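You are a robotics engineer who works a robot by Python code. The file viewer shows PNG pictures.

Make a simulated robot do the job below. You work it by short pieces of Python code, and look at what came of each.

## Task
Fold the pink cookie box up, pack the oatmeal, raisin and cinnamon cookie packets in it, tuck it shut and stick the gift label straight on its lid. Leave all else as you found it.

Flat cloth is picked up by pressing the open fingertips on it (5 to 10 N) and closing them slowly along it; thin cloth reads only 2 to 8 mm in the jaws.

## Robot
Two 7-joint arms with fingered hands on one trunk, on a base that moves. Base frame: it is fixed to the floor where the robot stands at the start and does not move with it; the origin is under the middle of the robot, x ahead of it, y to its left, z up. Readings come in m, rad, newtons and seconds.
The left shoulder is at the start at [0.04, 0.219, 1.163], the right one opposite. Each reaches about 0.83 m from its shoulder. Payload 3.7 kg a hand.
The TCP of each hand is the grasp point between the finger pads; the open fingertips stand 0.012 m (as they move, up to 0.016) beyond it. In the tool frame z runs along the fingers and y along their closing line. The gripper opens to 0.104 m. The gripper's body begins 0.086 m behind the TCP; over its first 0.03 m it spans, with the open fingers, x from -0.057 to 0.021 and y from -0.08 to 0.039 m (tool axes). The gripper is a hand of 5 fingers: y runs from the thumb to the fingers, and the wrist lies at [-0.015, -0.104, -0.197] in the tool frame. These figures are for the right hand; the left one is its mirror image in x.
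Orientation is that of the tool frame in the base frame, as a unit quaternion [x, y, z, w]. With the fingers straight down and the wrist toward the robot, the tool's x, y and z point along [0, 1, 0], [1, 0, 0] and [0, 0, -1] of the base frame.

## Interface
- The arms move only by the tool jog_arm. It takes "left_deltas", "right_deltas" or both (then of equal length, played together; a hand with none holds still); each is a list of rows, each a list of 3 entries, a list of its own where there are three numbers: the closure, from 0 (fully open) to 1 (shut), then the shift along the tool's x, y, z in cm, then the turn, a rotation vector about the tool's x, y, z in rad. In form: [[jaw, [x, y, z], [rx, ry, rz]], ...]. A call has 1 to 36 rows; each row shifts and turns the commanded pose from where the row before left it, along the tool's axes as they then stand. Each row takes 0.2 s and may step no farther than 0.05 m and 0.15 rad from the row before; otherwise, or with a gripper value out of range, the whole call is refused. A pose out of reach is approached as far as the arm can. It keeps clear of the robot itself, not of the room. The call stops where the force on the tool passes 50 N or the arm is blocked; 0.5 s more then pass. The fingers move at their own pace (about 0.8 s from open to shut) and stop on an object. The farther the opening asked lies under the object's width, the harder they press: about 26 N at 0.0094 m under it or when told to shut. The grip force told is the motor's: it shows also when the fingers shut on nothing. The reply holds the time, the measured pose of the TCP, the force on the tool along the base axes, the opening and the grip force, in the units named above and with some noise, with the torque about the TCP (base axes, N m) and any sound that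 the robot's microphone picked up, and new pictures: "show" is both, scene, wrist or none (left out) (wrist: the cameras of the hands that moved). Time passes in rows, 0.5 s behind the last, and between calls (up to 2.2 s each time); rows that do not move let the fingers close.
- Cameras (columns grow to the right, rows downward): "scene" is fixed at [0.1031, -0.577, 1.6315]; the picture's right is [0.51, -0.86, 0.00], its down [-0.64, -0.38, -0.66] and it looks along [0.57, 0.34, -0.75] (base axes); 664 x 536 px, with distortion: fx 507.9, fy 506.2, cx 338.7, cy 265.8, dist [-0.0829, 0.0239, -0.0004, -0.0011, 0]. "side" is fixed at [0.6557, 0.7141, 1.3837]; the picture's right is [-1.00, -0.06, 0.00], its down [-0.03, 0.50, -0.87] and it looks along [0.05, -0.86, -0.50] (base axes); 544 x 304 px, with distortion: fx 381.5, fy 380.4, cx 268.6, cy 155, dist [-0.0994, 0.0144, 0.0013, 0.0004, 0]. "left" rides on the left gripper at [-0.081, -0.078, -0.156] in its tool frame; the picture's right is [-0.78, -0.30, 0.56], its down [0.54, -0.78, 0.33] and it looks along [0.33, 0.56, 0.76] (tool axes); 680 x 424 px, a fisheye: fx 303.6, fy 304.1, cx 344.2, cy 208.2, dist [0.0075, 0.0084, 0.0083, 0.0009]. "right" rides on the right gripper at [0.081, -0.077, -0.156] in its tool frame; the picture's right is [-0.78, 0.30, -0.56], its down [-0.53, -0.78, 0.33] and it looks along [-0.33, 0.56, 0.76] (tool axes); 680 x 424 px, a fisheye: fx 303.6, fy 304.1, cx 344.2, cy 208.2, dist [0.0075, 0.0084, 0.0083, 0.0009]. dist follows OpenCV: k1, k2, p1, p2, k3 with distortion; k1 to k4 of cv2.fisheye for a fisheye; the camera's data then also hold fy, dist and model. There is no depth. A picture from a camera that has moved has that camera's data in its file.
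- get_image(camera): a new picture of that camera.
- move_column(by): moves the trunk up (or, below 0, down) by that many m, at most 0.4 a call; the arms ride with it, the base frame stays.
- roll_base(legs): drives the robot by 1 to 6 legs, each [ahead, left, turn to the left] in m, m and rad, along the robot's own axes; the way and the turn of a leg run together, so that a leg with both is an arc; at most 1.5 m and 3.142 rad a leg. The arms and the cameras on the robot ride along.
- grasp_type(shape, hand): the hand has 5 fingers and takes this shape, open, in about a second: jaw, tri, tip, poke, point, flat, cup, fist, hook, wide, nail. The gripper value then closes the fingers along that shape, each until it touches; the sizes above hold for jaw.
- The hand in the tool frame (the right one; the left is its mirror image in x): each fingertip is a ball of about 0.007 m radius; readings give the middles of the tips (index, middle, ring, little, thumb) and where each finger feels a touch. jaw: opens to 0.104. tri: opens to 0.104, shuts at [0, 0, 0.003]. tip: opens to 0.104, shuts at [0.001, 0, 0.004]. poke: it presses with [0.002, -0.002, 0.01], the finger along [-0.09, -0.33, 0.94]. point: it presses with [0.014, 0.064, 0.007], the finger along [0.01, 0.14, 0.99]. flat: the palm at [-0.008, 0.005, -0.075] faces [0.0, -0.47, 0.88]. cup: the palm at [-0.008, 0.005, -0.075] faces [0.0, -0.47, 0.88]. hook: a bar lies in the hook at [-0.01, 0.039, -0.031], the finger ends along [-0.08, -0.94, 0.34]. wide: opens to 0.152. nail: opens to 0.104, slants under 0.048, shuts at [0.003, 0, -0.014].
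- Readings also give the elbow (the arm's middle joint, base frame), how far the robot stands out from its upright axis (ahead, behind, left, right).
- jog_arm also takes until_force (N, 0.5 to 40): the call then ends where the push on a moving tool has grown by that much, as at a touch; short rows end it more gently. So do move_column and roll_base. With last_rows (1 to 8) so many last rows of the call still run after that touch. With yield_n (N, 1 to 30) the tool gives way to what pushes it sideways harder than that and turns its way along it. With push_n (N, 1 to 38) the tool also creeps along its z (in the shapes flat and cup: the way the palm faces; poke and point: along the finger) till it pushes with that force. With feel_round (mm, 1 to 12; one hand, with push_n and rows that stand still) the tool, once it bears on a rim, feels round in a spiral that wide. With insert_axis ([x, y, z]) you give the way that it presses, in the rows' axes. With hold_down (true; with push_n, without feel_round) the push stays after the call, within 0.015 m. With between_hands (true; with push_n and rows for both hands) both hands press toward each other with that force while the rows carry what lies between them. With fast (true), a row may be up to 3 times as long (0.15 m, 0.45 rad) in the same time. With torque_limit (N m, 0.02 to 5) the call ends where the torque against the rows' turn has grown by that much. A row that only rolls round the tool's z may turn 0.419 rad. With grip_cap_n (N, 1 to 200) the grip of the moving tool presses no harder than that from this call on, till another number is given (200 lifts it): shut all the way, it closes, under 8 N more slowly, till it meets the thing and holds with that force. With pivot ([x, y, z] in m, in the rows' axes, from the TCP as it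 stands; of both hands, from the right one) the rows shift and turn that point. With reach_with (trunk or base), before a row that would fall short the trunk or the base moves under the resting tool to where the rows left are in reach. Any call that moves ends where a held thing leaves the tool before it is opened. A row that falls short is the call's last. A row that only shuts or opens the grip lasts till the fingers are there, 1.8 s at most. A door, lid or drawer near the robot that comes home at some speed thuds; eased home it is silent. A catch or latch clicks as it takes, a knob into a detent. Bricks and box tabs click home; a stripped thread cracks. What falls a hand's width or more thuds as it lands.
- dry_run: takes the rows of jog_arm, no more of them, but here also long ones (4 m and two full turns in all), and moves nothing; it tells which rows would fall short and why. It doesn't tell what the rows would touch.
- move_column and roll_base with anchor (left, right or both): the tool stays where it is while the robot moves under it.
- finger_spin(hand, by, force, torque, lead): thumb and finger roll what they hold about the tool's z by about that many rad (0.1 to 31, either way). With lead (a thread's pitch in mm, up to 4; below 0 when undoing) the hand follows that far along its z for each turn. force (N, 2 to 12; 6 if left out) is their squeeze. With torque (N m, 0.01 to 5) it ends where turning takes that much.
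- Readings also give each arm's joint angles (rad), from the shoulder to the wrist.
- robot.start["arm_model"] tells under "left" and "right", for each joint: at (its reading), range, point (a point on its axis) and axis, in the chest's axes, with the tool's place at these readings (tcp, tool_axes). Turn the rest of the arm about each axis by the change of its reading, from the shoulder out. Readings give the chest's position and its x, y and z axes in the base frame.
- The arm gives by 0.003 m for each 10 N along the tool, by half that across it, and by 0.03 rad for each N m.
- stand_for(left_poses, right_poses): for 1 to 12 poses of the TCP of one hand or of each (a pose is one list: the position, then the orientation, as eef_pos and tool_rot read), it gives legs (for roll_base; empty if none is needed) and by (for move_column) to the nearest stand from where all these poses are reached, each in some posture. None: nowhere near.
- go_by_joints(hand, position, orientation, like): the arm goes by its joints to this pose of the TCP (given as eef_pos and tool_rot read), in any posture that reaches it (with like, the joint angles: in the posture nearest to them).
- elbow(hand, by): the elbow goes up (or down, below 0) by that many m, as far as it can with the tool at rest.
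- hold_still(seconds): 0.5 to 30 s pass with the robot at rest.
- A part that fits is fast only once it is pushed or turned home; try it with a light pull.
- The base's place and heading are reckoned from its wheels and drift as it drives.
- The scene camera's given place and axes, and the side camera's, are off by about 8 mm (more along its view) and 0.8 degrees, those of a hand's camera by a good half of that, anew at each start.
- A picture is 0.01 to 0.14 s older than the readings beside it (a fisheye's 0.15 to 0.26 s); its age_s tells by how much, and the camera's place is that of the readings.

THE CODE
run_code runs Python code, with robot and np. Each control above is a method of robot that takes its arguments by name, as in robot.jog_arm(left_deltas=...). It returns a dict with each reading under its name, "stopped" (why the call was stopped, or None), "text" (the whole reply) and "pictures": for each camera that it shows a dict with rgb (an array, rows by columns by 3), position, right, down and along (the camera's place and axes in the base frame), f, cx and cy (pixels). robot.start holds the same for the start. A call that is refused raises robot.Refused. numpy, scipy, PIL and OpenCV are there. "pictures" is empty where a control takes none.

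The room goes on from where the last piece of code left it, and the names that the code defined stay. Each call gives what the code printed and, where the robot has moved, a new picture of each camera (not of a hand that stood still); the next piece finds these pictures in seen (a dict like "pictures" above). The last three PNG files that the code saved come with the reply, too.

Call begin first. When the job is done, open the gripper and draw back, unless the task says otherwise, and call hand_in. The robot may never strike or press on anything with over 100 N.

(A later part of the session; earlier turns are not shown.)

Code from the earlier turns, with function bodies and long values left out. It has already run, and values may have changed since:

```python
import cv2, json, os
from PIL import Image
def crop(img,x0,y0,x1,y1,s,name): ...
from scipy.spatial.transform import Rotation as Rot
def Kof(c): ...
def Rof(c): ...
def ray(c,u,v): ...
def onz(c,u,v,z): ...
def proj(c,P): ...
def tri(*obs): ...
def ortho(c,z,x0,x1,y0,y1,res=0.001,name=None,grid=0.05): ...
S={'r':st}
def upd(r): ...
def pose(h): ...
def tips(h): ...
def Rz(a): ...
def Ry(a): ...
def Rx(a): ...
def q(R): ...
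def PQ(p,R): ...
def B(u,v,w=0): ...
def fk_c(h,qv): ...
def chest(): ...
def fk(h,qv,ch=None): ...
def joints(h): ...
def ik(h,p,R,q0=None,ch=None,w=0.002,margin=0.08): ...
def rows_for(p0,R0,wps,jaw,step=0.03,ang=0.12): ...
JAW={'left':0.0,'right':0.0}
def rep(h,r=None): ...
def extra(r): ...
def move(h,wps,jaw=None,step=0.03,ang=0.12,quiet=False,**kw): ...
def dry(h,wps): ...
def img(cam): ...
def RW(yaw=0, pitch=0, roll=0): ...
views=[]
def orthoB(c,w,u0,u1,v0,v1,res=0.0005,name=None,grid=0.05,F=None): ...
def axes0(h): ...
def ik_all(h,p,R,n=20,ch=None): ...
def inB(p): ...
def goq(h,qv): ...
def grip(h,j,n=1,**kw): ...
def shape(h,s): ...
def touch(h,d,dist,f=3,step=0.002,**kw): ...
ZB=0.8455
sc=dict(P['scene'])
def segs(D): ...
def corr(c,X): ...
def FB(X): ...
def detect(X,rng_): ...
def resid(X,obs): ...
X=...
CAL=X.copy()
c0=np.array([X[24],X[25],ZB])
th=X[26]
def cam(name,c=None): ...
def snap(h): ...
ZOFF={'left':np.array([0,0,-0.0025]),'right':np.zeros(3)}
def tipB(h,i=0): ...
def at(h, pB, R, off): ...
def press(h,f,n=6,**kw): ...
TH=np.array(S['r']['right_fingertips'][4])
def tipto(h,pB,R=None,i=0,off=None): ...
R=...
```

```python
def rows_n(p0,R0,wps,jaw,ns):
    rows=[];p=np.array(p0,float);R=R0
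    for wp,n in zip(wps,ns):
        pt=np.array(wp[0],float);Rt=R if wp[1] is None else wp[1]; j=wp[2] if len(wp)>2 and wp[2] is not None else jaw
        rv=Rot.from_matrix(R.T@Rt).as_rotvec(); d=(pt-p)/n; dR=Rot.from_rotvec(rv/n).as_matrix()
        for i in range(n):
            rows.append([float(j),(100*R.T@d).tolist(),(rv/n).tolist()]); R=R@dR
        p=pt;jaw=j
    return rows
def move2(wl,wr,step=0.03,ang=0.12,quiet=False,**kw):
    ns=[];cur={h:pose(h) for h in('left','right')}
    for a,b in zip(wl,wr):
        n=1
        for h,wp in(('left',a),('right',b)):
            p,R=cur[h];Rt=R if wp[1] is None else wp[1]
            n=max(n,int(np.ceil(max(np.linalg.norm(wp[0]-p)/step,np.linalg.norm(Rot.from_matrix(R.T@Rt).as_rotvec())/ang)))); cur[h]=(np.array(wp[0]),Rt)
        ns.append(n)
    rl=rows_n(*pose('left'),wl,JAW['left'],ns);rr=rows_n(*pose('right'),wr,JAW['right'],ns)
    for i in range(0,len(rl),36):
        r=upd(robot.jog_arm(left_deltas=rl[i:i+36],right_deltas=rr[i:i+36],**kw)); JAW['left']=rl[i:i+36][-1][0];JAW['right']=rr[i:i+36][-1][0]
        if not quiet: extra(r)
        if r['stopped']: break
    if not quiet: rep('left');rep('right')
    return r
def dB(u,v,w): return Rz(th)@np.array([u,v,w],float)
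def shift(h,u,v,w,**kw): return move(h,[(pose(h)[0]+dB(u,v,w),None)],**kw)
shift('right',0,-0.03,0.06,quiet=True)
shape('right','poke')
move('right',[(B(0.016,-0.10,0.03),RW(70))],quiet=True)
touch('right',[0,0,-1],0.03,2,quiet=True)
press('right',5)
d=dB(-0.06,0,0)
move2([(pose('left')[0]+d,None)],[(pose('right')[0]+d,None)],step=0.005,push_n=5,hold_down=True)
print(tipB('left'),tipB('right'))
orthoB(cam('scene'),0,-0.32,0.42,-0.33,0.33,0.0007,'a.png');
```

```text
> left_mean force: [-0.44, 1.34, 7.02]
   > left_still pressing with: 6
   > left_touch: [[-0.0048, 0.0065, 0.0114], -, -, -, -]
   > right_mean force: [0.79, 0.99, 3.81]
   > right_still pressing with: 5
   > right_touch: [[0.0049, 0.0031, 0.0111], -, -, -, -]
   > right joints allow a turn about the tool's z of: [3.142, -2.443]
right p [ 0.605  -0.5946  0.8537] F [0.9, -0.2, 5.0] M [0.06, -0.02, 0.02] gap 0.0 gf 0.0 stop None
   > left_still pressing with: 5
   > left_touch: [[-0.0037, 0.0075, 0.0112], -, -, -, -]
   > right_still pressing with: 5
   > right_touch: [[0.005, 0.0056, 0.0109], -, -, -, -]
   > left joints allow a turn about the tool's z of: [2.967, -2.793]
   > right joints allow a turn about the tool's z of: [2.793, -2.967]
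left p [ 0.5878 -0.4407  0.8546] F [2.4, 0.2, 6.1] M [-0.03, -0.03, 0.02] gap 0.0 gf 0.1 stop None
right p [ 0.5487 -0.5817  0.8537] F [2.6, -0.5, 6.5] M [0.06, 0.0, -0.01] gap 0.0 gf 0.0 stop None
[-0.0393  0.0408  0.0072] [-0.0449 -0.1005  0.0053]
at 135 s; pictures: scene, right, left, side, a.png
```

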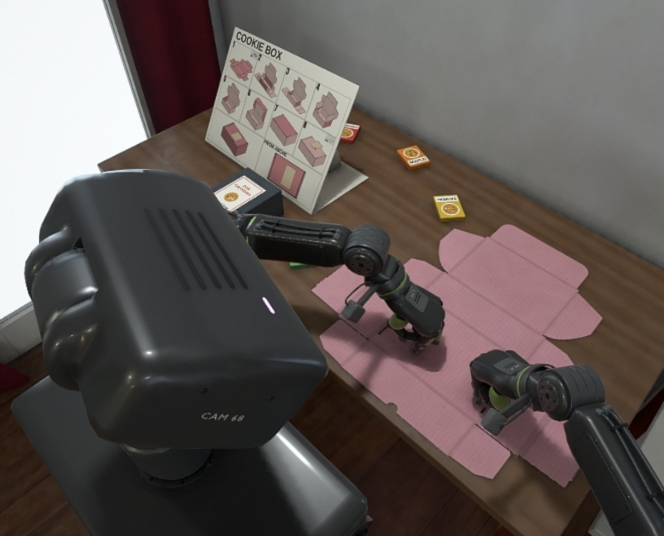

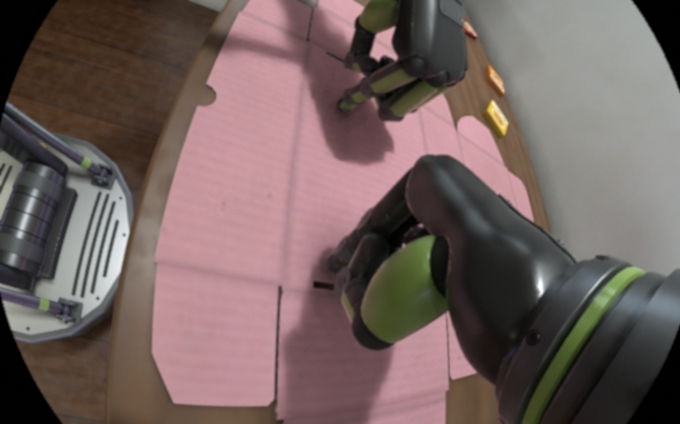

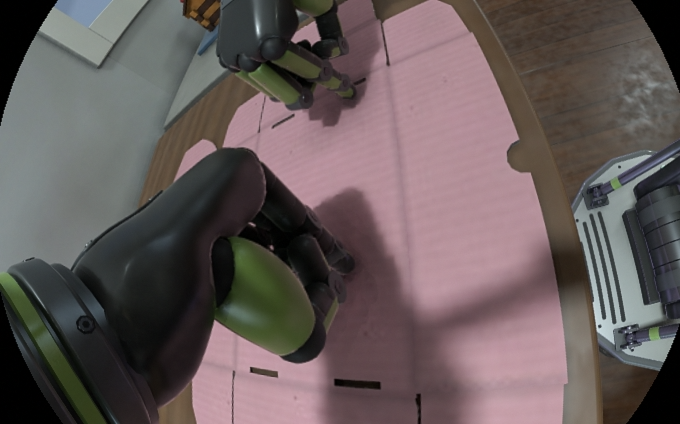

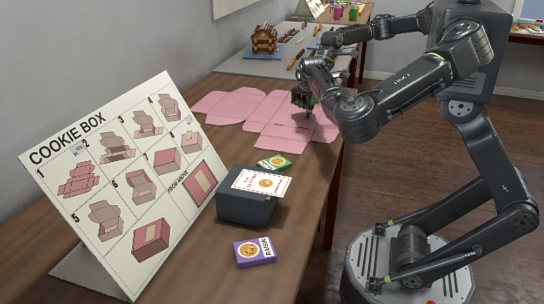

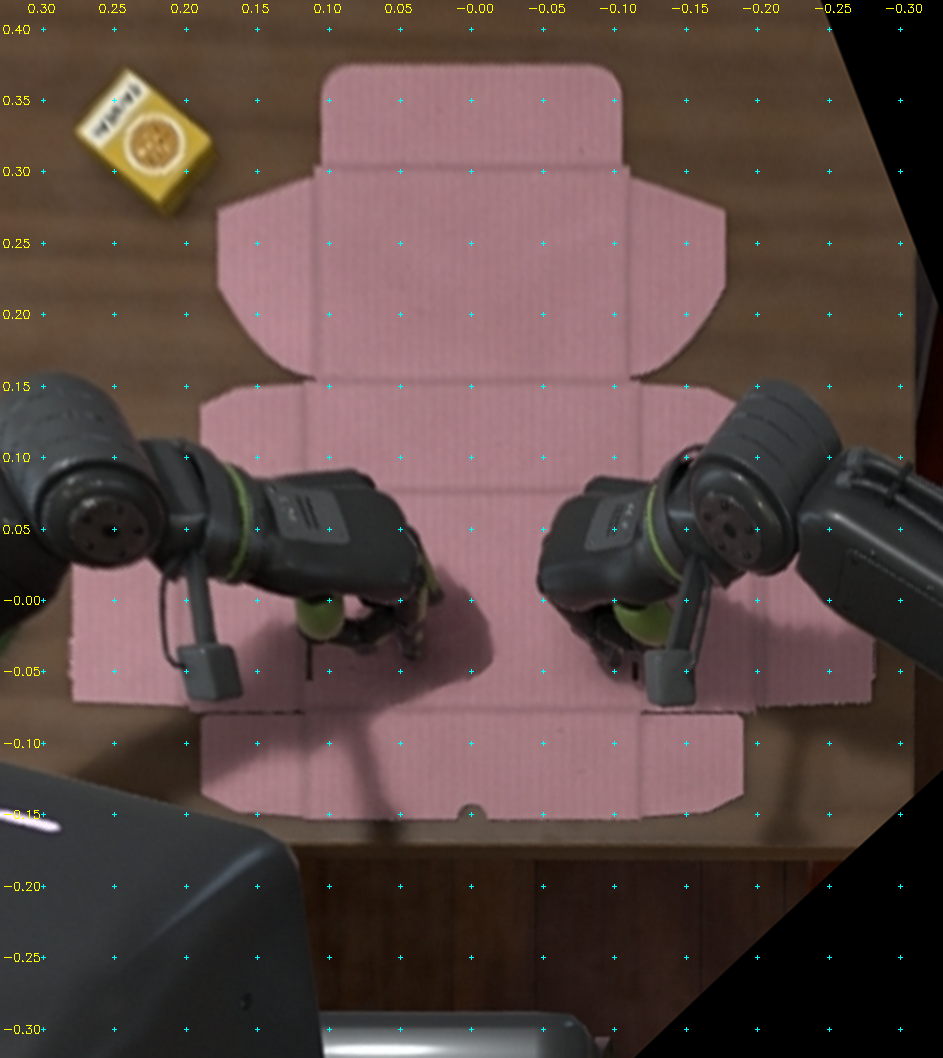

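```python
PK={'right':np.array([0.002,-0.002,0.002]),'left':np.array([-0.002,-0.002,0.002])}
d=dB(0,0,0.015)
move2([(pose('left')[0]+d,None)],[(pose('right')[0]+d,None)],quiet=True)
move2([tipto('left',(0.04,0.07,0.02),RW(-65,28))],[tipto('right',(0.04,-0.07,0.02),RW(65,28))],quiet=True)
touch('left',[0,0,-1],0.03,2,quiet=True);touch('right',[0,0,-1],0.03,2,quiet=True)
press('left',4);press('right',4)
print(tipB('left'),tipB('right'))
d=dB(-0.05,0,0)
move2([(pose('left')[0]+d,None)],[(pose('right')[0]+d,None)],step=0.005,push_n=4,hold_down=True)
print(tipB('left'),tipB('right'))
orthoB(cam('scene'),0,-0.32,0.42,-0.33,0.33,0.0007,'a.png');
```

```text
> left_mean force: [0.44, -0.96, 4.09]
   > left_still pressing with: 4
   > left_touch: [[-0.0069, -0.0073, 0.0074], -, -, -, -]
   > right_mean force: [0.46, 0.3, 1.8]
   > right_touch: [[0.0029, -0.0035, 0.0075], -, -, -, -]
   > left joints allow a turn about the tool's z of: [2.443, -0.175]
left p [ 0.6715 -0.4357  0.8524] F [-2.6, -2.4, 6.3] M [-0.04, 0.03, 0.04] gap 0.0 gf 0.0 stop None
   > left_mean force: [-0.92, -0.18, 4.51]
   > left_still pressing with: 4
   > left_touch: [[-0.0061, -0.0044, 0.0084], -, -, -, -]
   > right_mean force: [-0.7, -0.55, 3.3]
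   > right_still pressing with: 4
   > right_touch: [[0.0035, 0.003, 0.0103], -, -, -, -]
   > right joints allow a turn about the tool's z of: [0.175, -2.618]
right p [ 0.6374 -0.5717  0.8502] F [-1.1, 0.3, 5.0] M [0.01, 0.01, 0.01] gap 0.0 gf 0.1 stop None
[0.035  0.0751 0.0065] [ 0.04   -0.068   0.0028]
   > left_still pressing with: 4
   > left_touch: [[-0.0062, -0.0058, 0.0077], -, -, -, -]
   > right_still pressing with: 4
   > right_touch: [[0.0048, -0.0016, 0.0078], -, -, -, -]
   > left joints allow a turn about the tool's z of: [2.967, -0.175]
   > right joints allow a turn about the tool's z of: [0.0, -2.967]
left p [ 0.6229 -0.4189  0.8534] F [1.5, 2.8, 5.6] M [0.0, 0.01, -0.01] gap 0.0 gf 0.1 stop None
right p [ 0.5919 -0.558   0.8511] F [2.0, -1.6, 5.5] M [0.03, 0.01, 0.0] gap 0.0 gf 0.0 stop None
[-0.0161  0.0781  0.0067] [-0.0106 -0.069   0.0027]
at 149 s; pictures: scene, right, left, side, a.png
```

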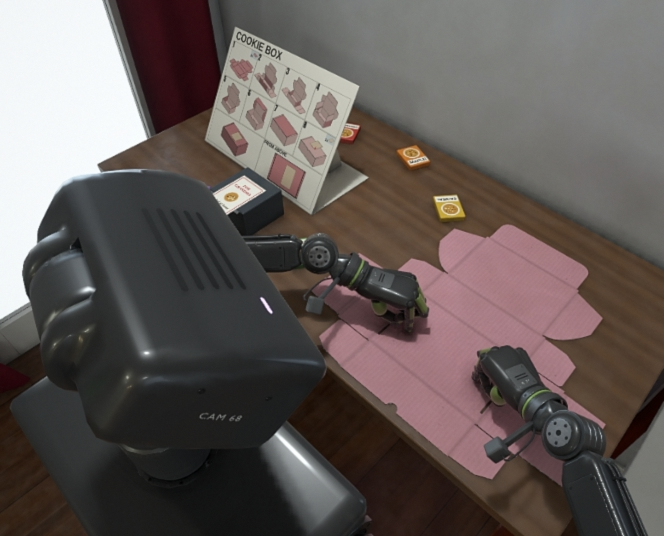

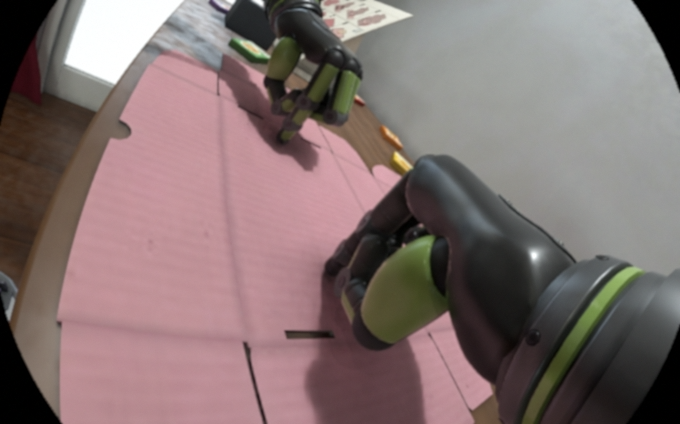

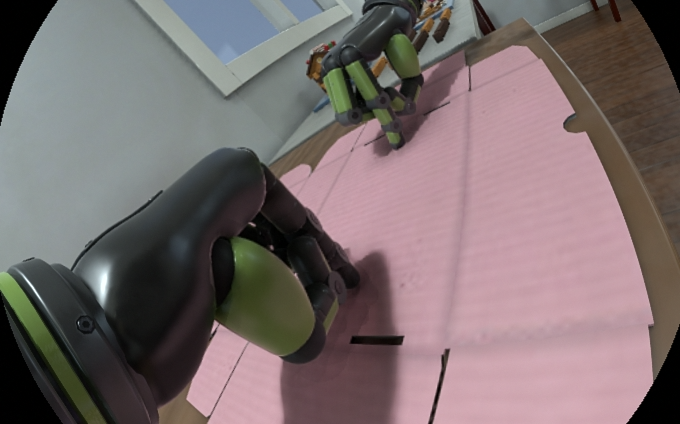

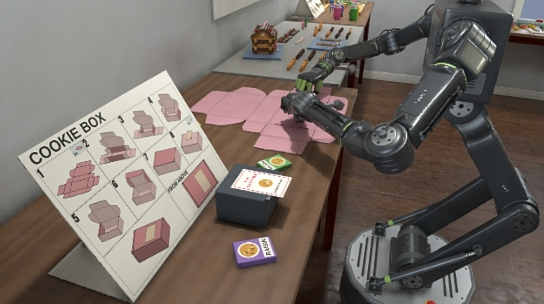

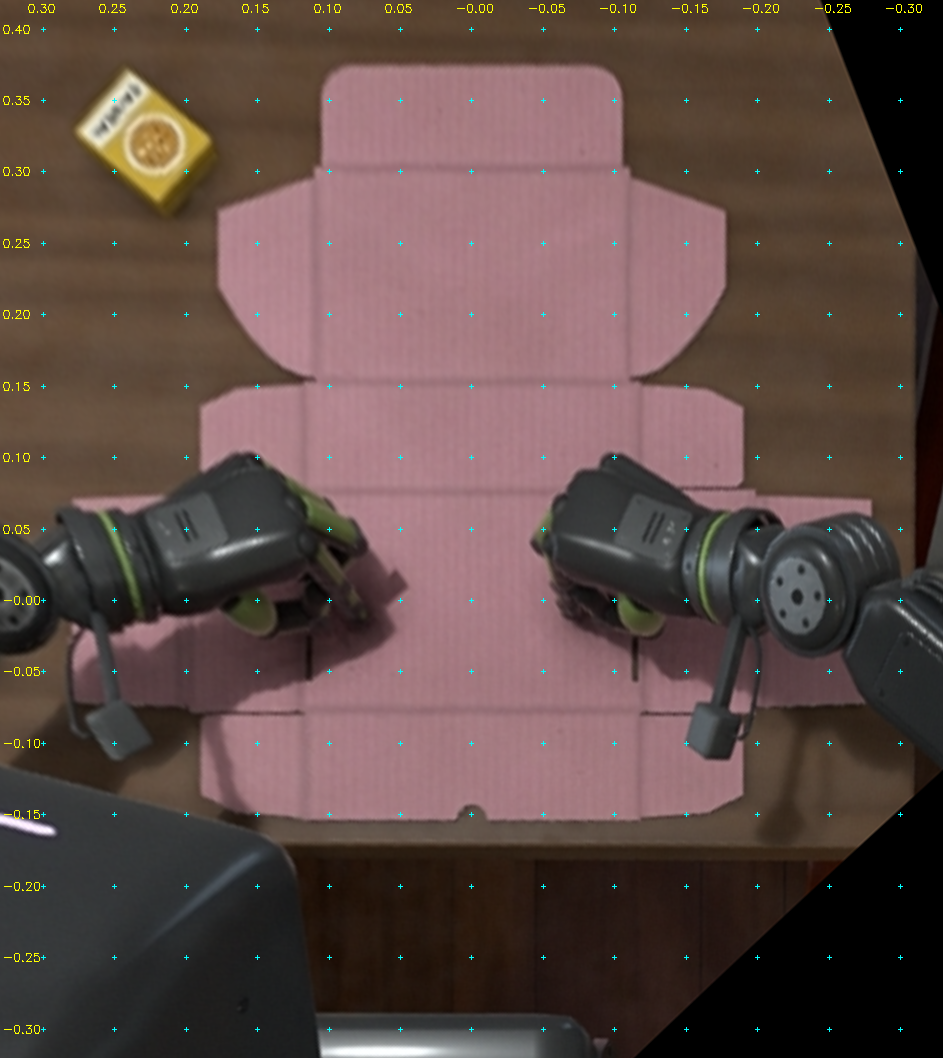

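```python
def arm(h):
    j=joints(h); p,R,pts=fk(h,j); print(h,'q',j,'elbowB',inB(pts[3]).round(3),'wristB',inB(pts[5]).round(3))
arm('left');arm('right')
d=dB(0,0,0.03)
move2([(pose('left')[0]+d,None)],[(pose('right')[0]+d,None)],quiet=True)
move2([tipto('left',(0.09,0.24,0.03),RW(-25,0))],[tipto('right',(0.09,-0.24,0.03),RW(25,0))])
arm('left');arm('right')
touch('left',[0,0,-1],0.035,2,quiet=True);touch('right',[0,0,-1],0.035,2,quiet=True)
press('left',3);press('right',3)
print(tipB('left'),tipB('right'))
d=dB(-0.04,0,0)
move2([(pose('left')[0]+d,None)],[(pose('right')[0]+d,None)],step=0.003,push_n=3,hold_down=True)
print(tipB('left'),tipB('right'))
orthoB(cam('scene'),0,-0.32,0.42,-0.33,0.33,0.0007,'a.png');
```

```text
left q [ 0.646  0.813 -0.939  1.782  1.637 -0.562 -0.744] elbowB [-0.297  0.441  0.141] wristB [-0.075  0.249  0.132]
right q [ 0.759  0.852 -1.103  1.782  1.689 -0.461 -0.735] elbowB [-0.286 -0.444  0.164] wristB [-0.076 -0.242  0.132]
   > left joints allow a turn about the tool's z of: [1.571, -2.793]
   > right joints allow a turn about the tool's z of: [2.793, -1.571]
left p [ 0.7626 -0.2806  0.8751] F [0.1, 0.5, 0.1] M [0.0, 0.0, -0.01] gap 0.0 gf 0.1 stop None
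right p [ 0.6472 -0.7504  0.8787] F [0.4, 0.5, 0.0] M [0.0, -0.01, 0.03] gap 0.0 gf 0.0 stop None
left q [ 0.97   0.843 -0.972  1.567  1.084 -1.042  0.168] elbowB [-0.252  0.446  0.201] wristB [0.001 0.301 0.227]
right q [ 1.096  0.89  -1.154  1.569  1.15  -0.965  0.215] elbowB [-0.25  -0.453  0.229] wristB [ 0.001 -0.301  0.233]
   > left_mean force: [0.44, 0.37, 3.0]
   > left_still pressing with: 3
   > left_touch: [[-0.0044, 0.0028, 0.0109], -, -, -, -]
   > right_mean force: [-0.22, -0.16, 2.01]
   > right_touch: [[0.0056, 0.0051, 0.0114], -, -, -, -]
   > left joints allow a turn about the tool's z of: [1.571, -2.793]
left p [ 0.7602 -0.2798  0.8499] F [-0.2, 0.3, 3.5] M [-0.01, -0.04, -0.01] gap 0.0 gf 0.1 stop None
   > left_mean force: [-0.76, 0.45, 3.4]
   > left_still pressing with: 3
   > left_touch: [[-0.0046, 0.0039, 0.0105], -, -, -, -]
   > right_mean force: [0.81, 0.61, 2.66]
   > right_still pressing with: 3
   > right_touch: [[0.0054, 0.0026, 0.0102], -, -, -, -]
   > right joints allow a turn about the tool's z of: [2.793, -1.396]
right p [ 0.6462 -0.7511  0.8514] F [1.3, 0.2, 3.4] M [-0.02, 0.03, -0.04] gap 0.0 gf 0.1 stop None
[0.0889 0.239  0.0041] [ 0.0906 -0.2422  0.0028]
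   > left_still pressing with: 3
   > left_touch: [[-0.0033, -0.0031, 0.0081], -, -, -, -]
   > right_still pressing with: 3
   > right_touch: [[0.0042, -0.0066, 0.0069], -, -, -, -]
   > left joints allow a turn about the tool's z of: [2.793, -2.967]
   > right joints allow a turn about the tool's z of: [2.967, -2.793]
left p [ 0.7217 -0.2699  0.8523] F [0.0, -0.2, 1.0] M [0.01, 0.01, 0.02] gap 0.0 gf 0.0 stop None
right p [ 0.6072 -0.7416  0.8495] F [0.7, -0.4, 0.7] M [-0.01, 0.04, 0.02] gap 0.0 gf 0.1 stop None
[0.0489 0.2412 0.0072] [ 0.0448 -0.2428  0.0042]
at 166 s; pictures: scene, right, left, side, a.png
```

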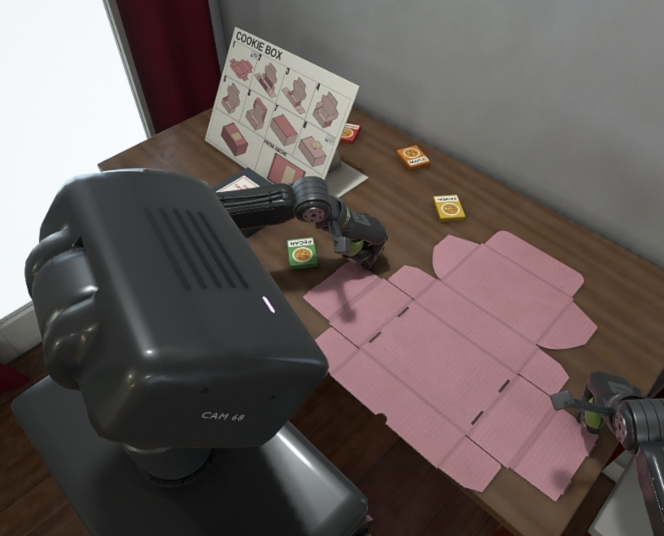

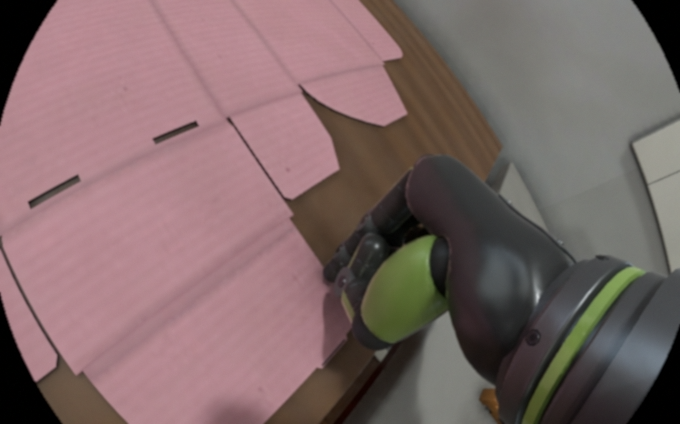

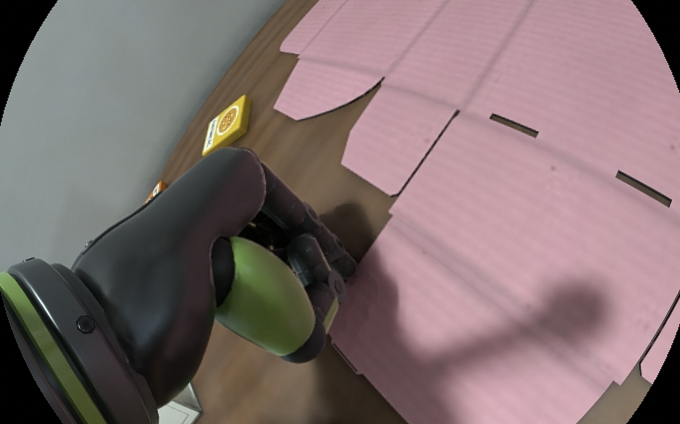

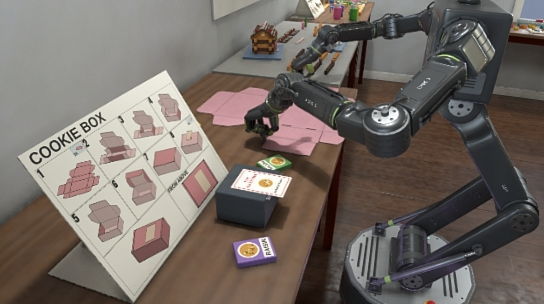

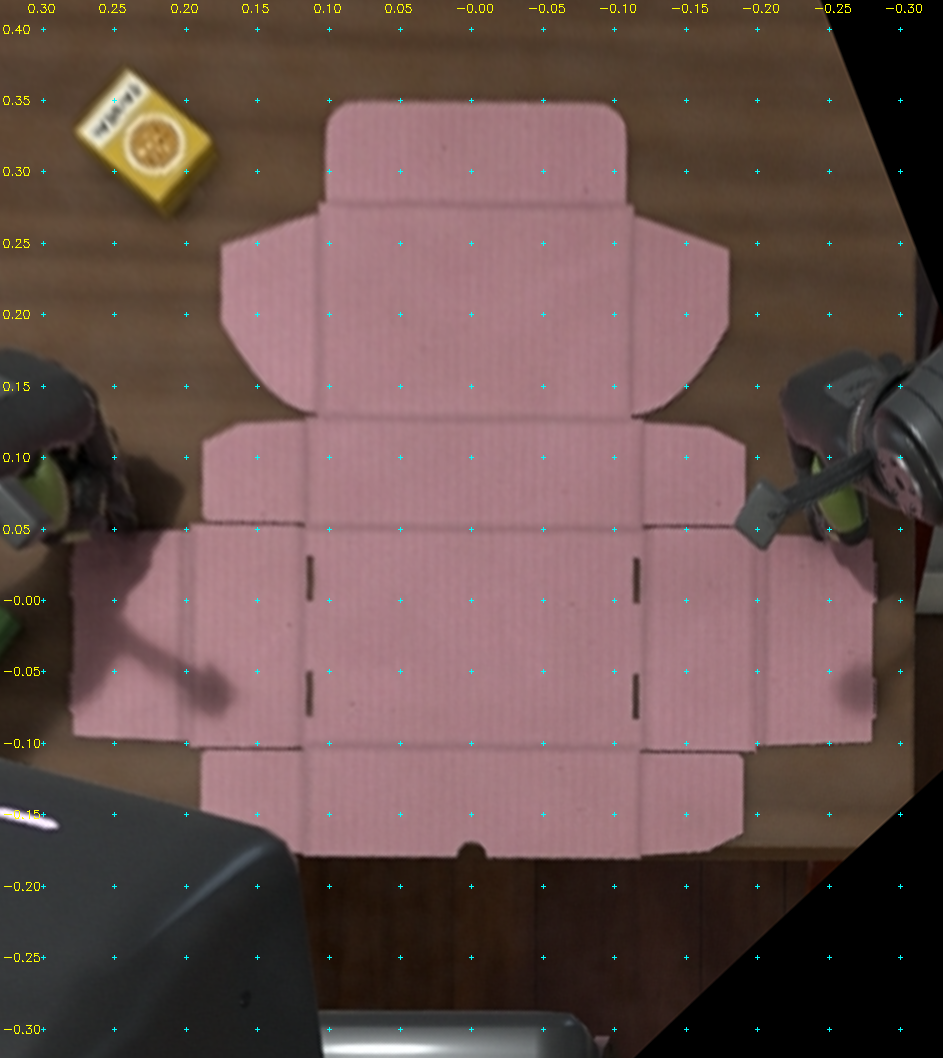

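```python
d=dB(-0.095,0,0)
move2([(pose('left')[0]+d,None)],[(pose('right')[0]+d,None)],step=0.003,push_n=4,hold_down=True)
print(tipB('left'),tipB('right'));arm('left');arm('right')
orthoB(cam('scene'),0,-0.32,0.42,-0.33,0.33,0.0007,'a.png');
```

```text
> left_still pressing with: 4
   > left_touch: [[-0.0024, 0.0019, 0.0098], -, -, -, -]
   > right_still pressing with: 4
   > right_touch: [[0.0051, -0.0035, 0.0079], -, -, -, -]
   > left joints allow a turn about the tool's z of: [3.491, -2.269]
   > right joints allow a turn about the tool's z of: [2.269, -3.491]
left p [ 0.6283 -0.2477  0.8535] F [0.9, 0.1, 2.9] M [-0.01, 0.0, -0.01] gap 0.0 gf 0.0 stop None
right p [ 0.5152 -0.7192  0.8506] F [1.0, 0.1, 2.8] M [0.0, -0.01, -0.05] gap 0.0 gf 0.0 stop None
[-0.0456  0.2386  0.0078] [-0.0483 -0.2428  0.0035]
left q [ 0.682  1.159 -0.937  2.098  0.906 -0.96   0.489] elbowB [-0.346  0.506  0.215] wristB [-0.136  0.302  0.203]
right q [ 0.845  1.199 -1.136  2.093  0.911 -0.894  0.543] elbowB [-0.341 -0.505  0.237] wristB [-0.136 -0.299  0.204]
at 173 s; pictures: scene, right, left, side, a.png
```

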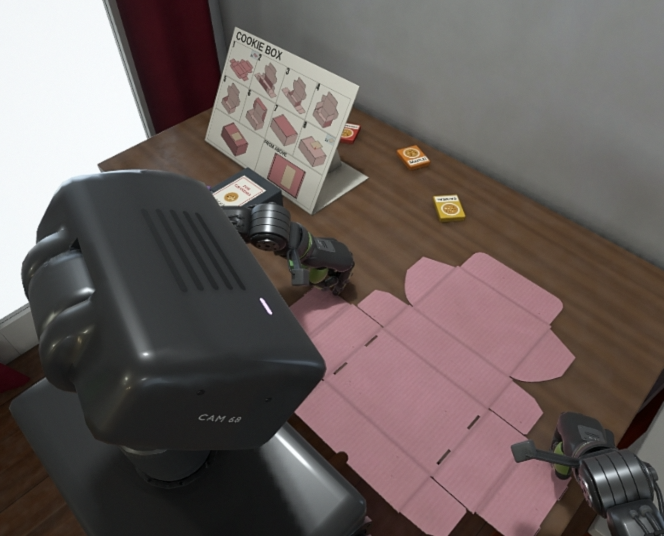

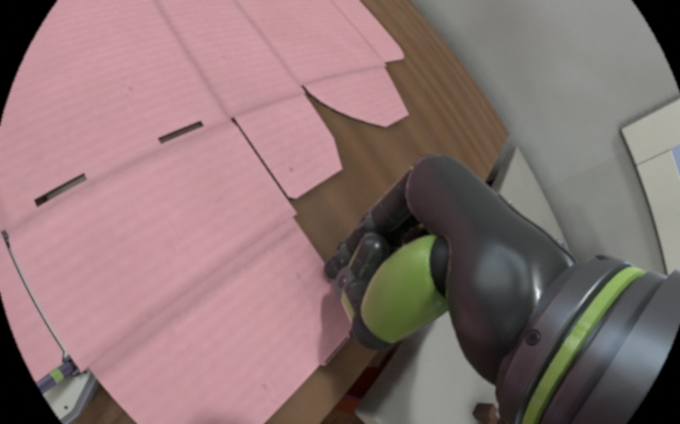

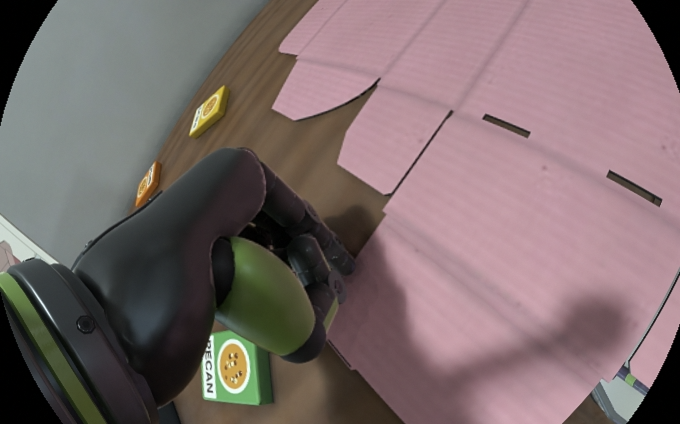

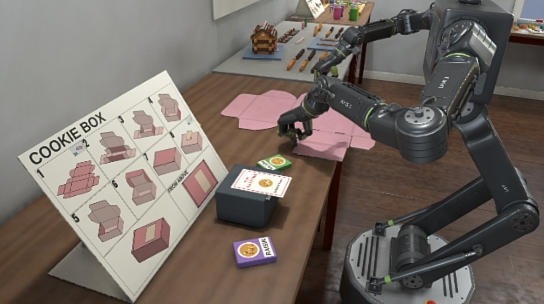

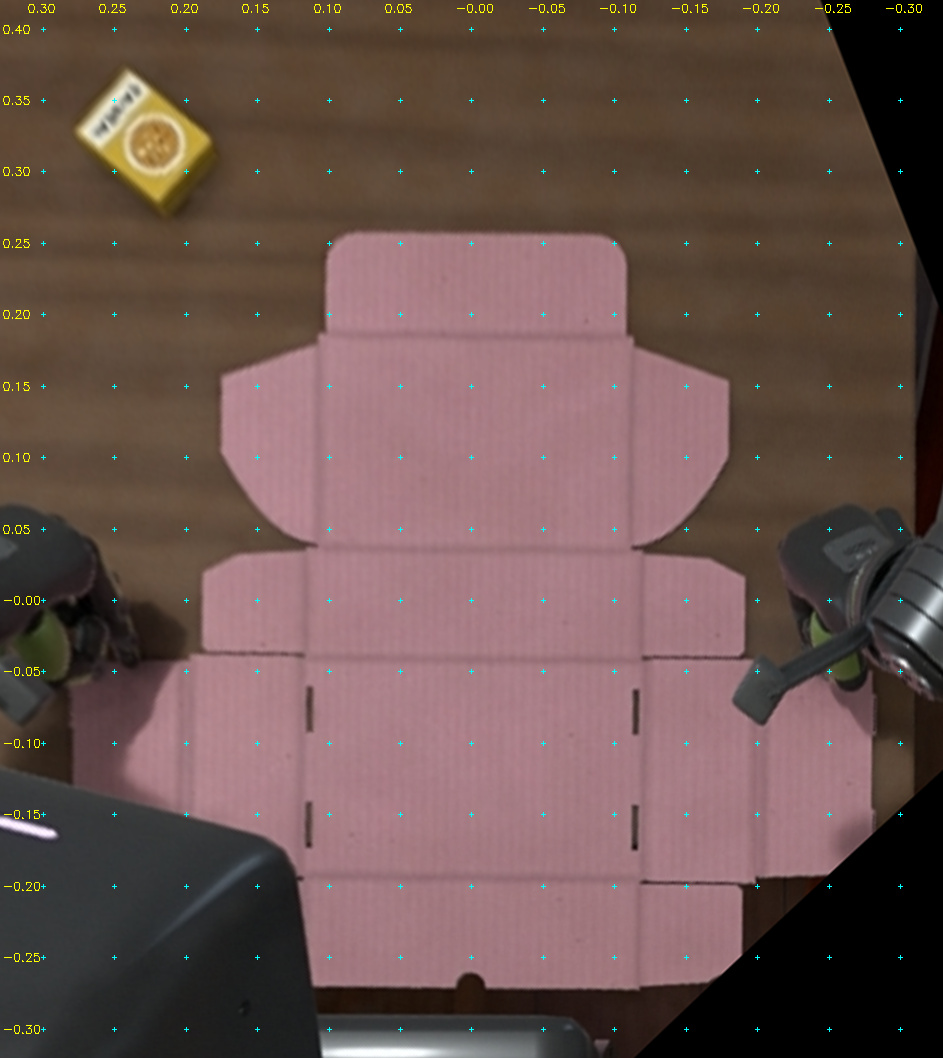

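```python
T0=(c0.copy(),th)
def inT(p): return Rz(T0[1]).T@(np.array(p)-T0[0])
def Tw(u,v,w=0): return T0[0]+Rz(T0[1])@np.array([u,v,w])
d=dB(0.008,0,0.0);d2=dB(0.008,0,0.12)
move2([(pose('left')[0]+d+[0,0,0.003],None),(pose('left')[0]+d2,None)],[(pose('right')[0]+d+[0,0,0.003],None),(pose('right')[0]+d2,None)],quiet=True)
r=upd(robot.roll_base(legs=[[-0.11,0,0]])); print(r['robot x, y, heading'],r['stopped'])
PAN={}
def addp(n,par,h,nrm,poly): PAN[n]=(par,np.array(list(h)+[0.]),np.array(list(nrm)+[0.]),np.array([list(p)+[0.] for p in poly]))
addp('floor',None,(0,0),(1,0),[(-.077,-.1195),(-.077,.1195),(.077,.1195),(.077,-.1195)])
addp('F','floor',(-.077,0),(-1,0),[(-.077,-.118),(-.153,-.118),(-.153,.118),(-.077,.118)])
addp('K','floor',(.077,0),(1,0),[(.077,-.118),(.155,-.118),(.155,.118),(.077,.118)])
addp('lid','K',(.155,0),(1,0),[(.155,-.11),(.303,-.11),(.303,.11),(.155,.11)])
addp('tuck','lid',(.303,0),(1,0),[(.303,-.105),(.358,-.105),(.37,-.1),(.375,-.088),(.375,.088),(.37,.1),(.358,.105),(.303,.105)])
for s,g in(('L',1),('R',-1)):
    addp('eF'+s,'F',(0,g*.117),(0,g),[(-.0795,g*.117),(-.0795,g*.19),(-.135,g*.19),(-.148,g*.166),(-.151,g*.117)])
    addp('eK'+s,'K',(0,g*.117),(0,g),[(.0805,g*.117),(.0805,g*.19),(.136,g*.19),(.149,g*.166),(.153,g*.117)])
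    addp('o'+s,'floor',(0,g*.1195),(0,g),[(-.078,g*.1195),(-.078,g*.1975),(.078,g*.1975),(.078,g*.1195)])
    addp('s'+s,'o'+s,(0,g*.1975),(0,g),[(-.074,g*.1975),(-.074,g*.204),(.074,g*.204),(.074,g*.1975)])
    addp('i'+s,'s'+s,(0,g*.204),(0,g),[(-.074,g*.204),(-.071,g*.2795),(.071,g*.2795),(.074,g*.204)])
    addp('d'+s,'lid',(0,g*.109),(0,g),[(.156,g*.109),(.16,g*.125),(.17,g*.14),(.19,g*.158),(.221,g*.178),(.273,g*.178),(.297,g*.109)])
ANG={k:0.0 for k in PAN}
def ptf(n,A):
    par,h,nr,_=PAN[n]
    if par is None: return np.eye(3),np.zeros(3)
    Rp,tp=ptf(par,A); R=Rot.from_rotvec(np.cross(nr,[0,0,1])*np.radians(A.get(n,0))).as_matrix()
    return Rp@R, tp+Rp@(h-R@h)
def ppt(n,uvw,A=None):
    R,t=ptf(n,A or ANG); return np.array(uvw,float)@R.T+t
def toW(pB): return c0+np.array(pB)@Rz(th).T
def draw_poly(im,c,Pw,s,col,off=(0,0),closed=True):
    n=len(Pw)
    for i in range(n if closed else n-1):
        seg=np.linspace(Pw[i],Pw[(i+1)%n],10)
        if ((seg-c['position'])@c['along']).min()<0.01: continue
        uv=(proj(c,seg)+0.5-off)*s-0.5
        if abs(uv).max()>2e4: continue
        cv2.polylines(im,[np.round(uv*4).astype(np.int32)],False,col,1,cv2.LINE_AA,2)
def overlay(c,A=None,s=2,name=None,box=None,only=None):
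    x0,y0,x1,y1=box or (0,0,c['rgb'].shape[1],c['rgb'].shape[0])
    im=cv2.resize(c['rgb'][y0:y1,x0:x1],None,fx=s,fy=s,interpolation=cv2.INTER_CUBIC)
    for n in (only or PAN): draw_poly(im,c,toW(ppt(n,PAN[n][3],A)),s,(0,255,255),(x0,y0))
    if name: Image.fromarray(im).save(name)
    return im
c0=Tw(-0.1175,-0.0005,0); th=T0[1]-0.45
move('left',[(B(0.0,0.17,0.15),RW(-60,5))],quiet=True)
move('right',[(B(0.0,-0.17,0.15),RW(60,5))],quiet=True)
overlay(cam('scene'),name='a.png');overlay(snap('left'),name='b.png');overlay(snap('right'),name='c.png');
```

```text
[0.041, -0.3516, -0.237] None
at 181 s; pictures: scene, right, left, side, a.png, b.png, c.png
```

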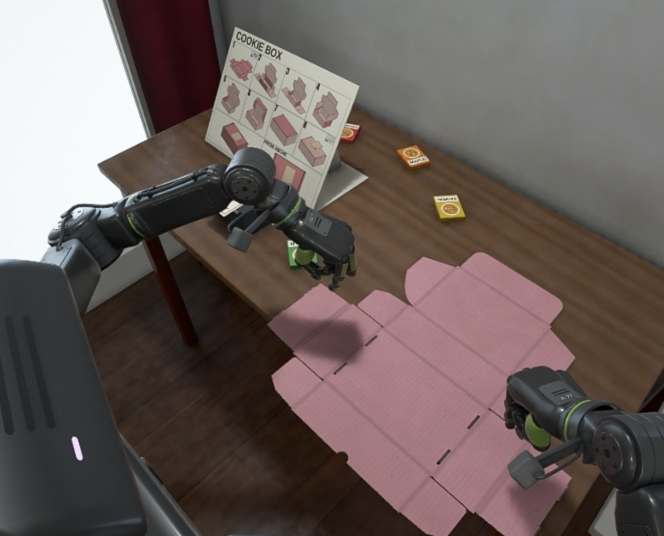

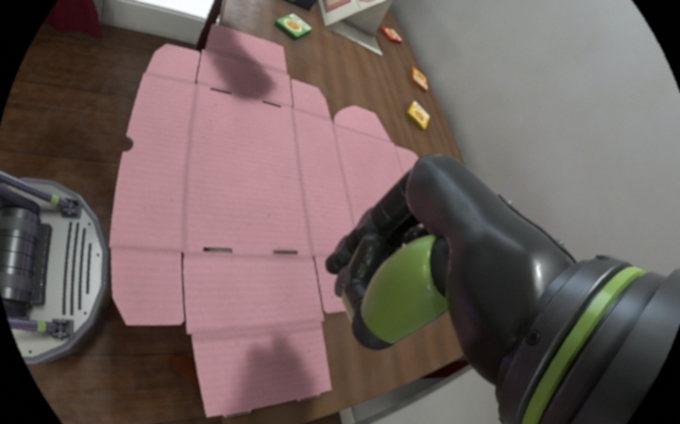

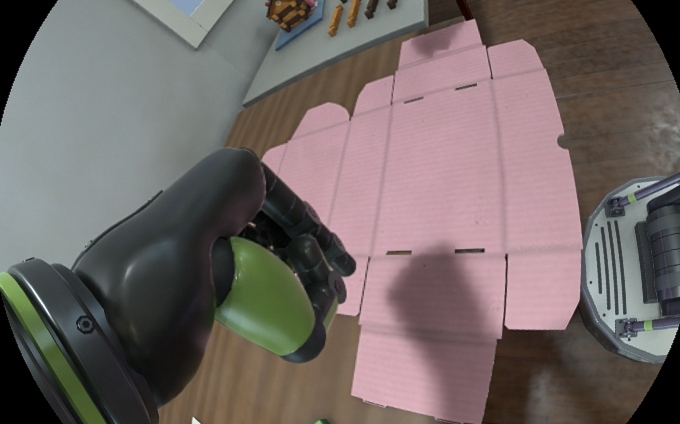

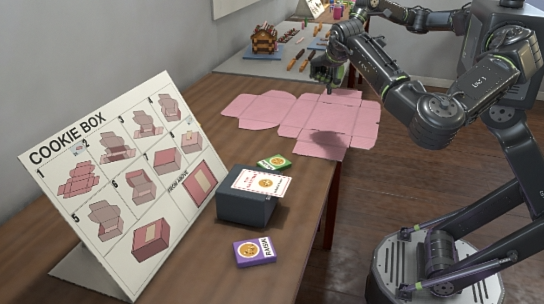

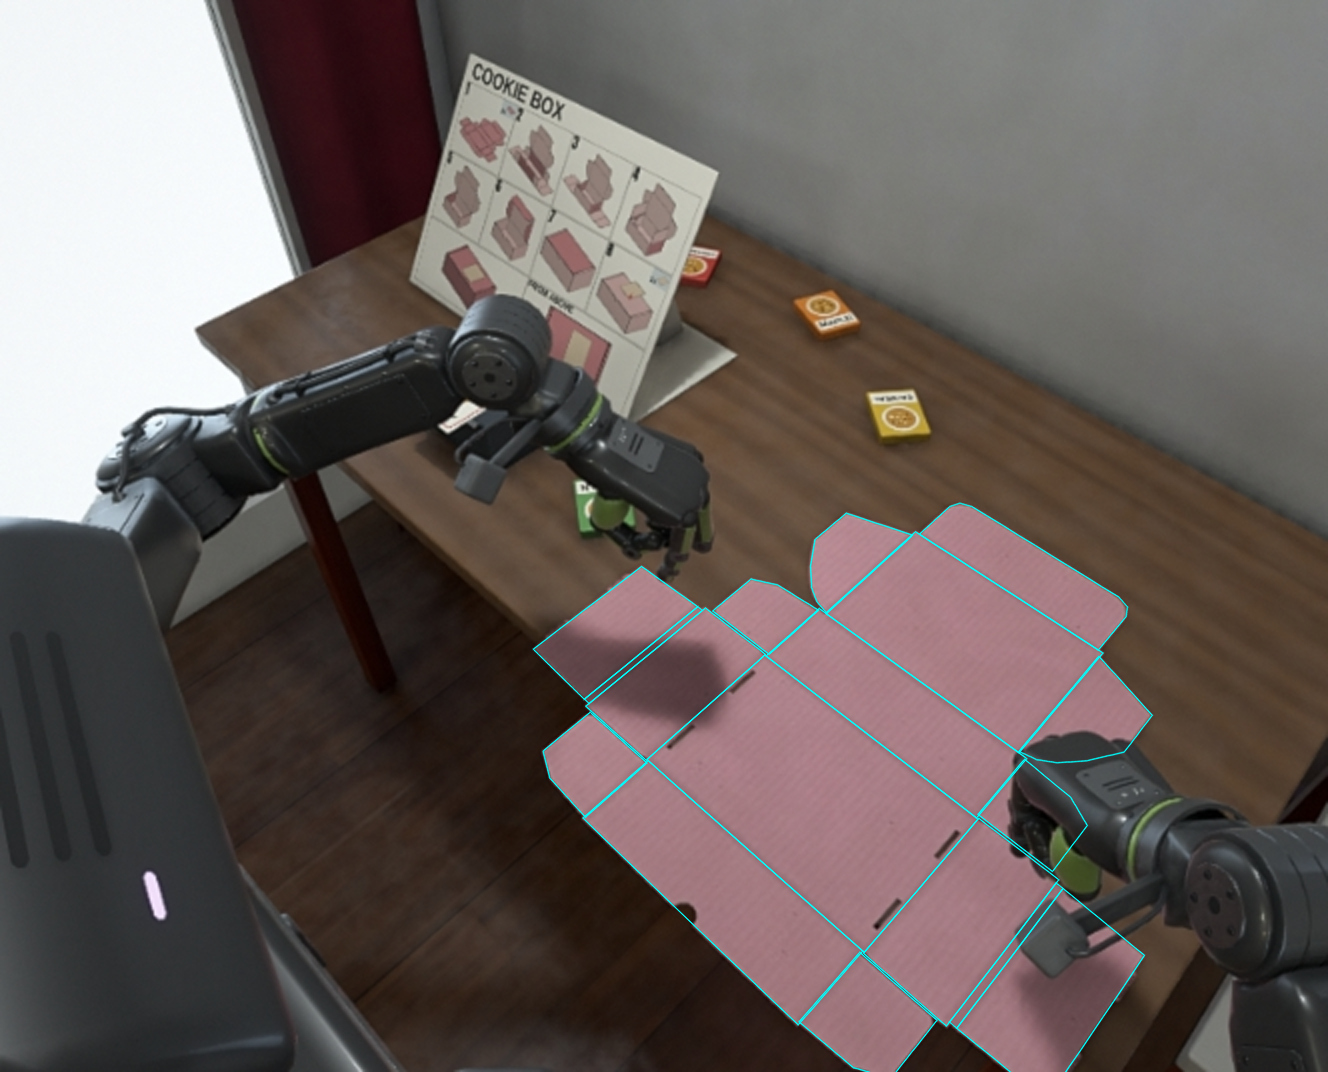

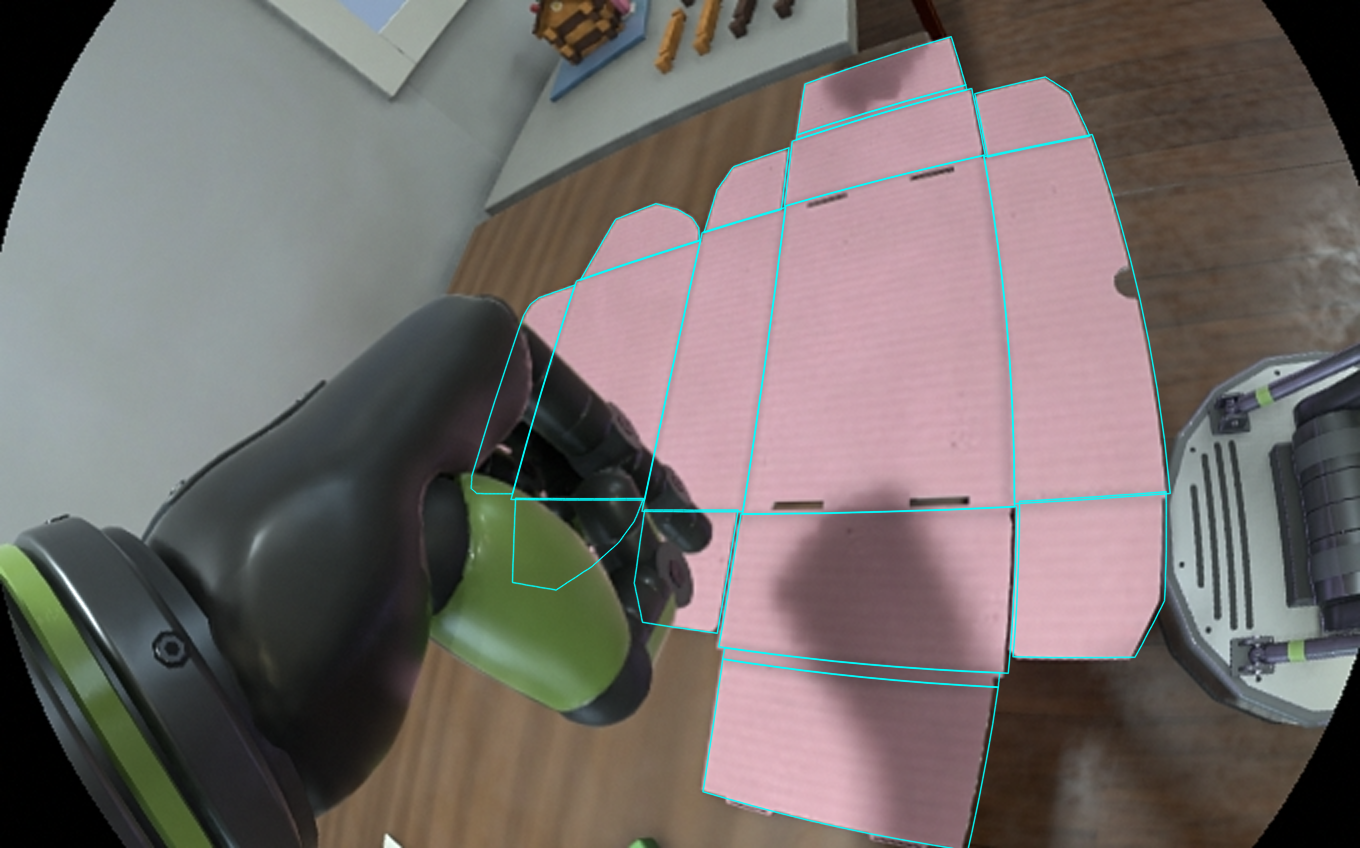

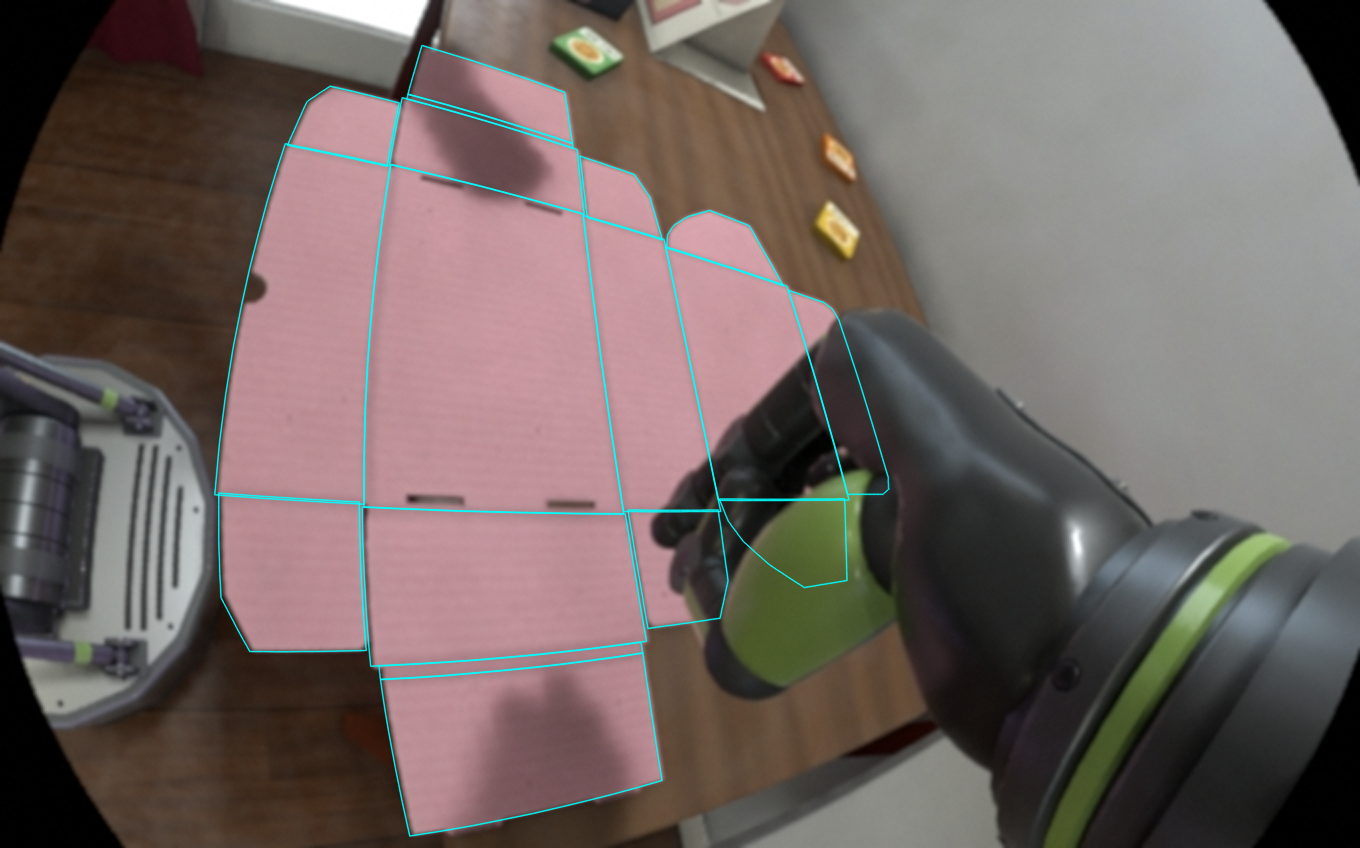

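```python
move('left',[(B(0.0,0.25,0.16),RW(-75,35))],quiet=True)
move('right',[(B(0.03,-0.06,0.10),RW(0,0))],quiet=True)
ims=[]
for sh,j in [('point',0),('poke',0),('jaw',0),('jaw',1),('tip',0),('flat',0)]:
    shape('right',sh)
    if j: grip('right',j)
    c=snap('left'); p,R=pose('right')
    F=lambda u,v,w=0: p+R@np.array([0.005+w,-v,-u])
    im=orthoB(c,0,-0.03,0.24,-0.13,0.16,0.0005,None,0.02,F=F); ims.append(im)
print(R.T@(c['position']-p))
Image.fromarray(np.vstack([np.hstack(ims[:3]),np.hstack(ims[3:])])).save('a.png')
```

```text
[ 0.4311 -0.1395 -0.1398]
at 202 s; pictures: scene, right, left, side, a.png
```

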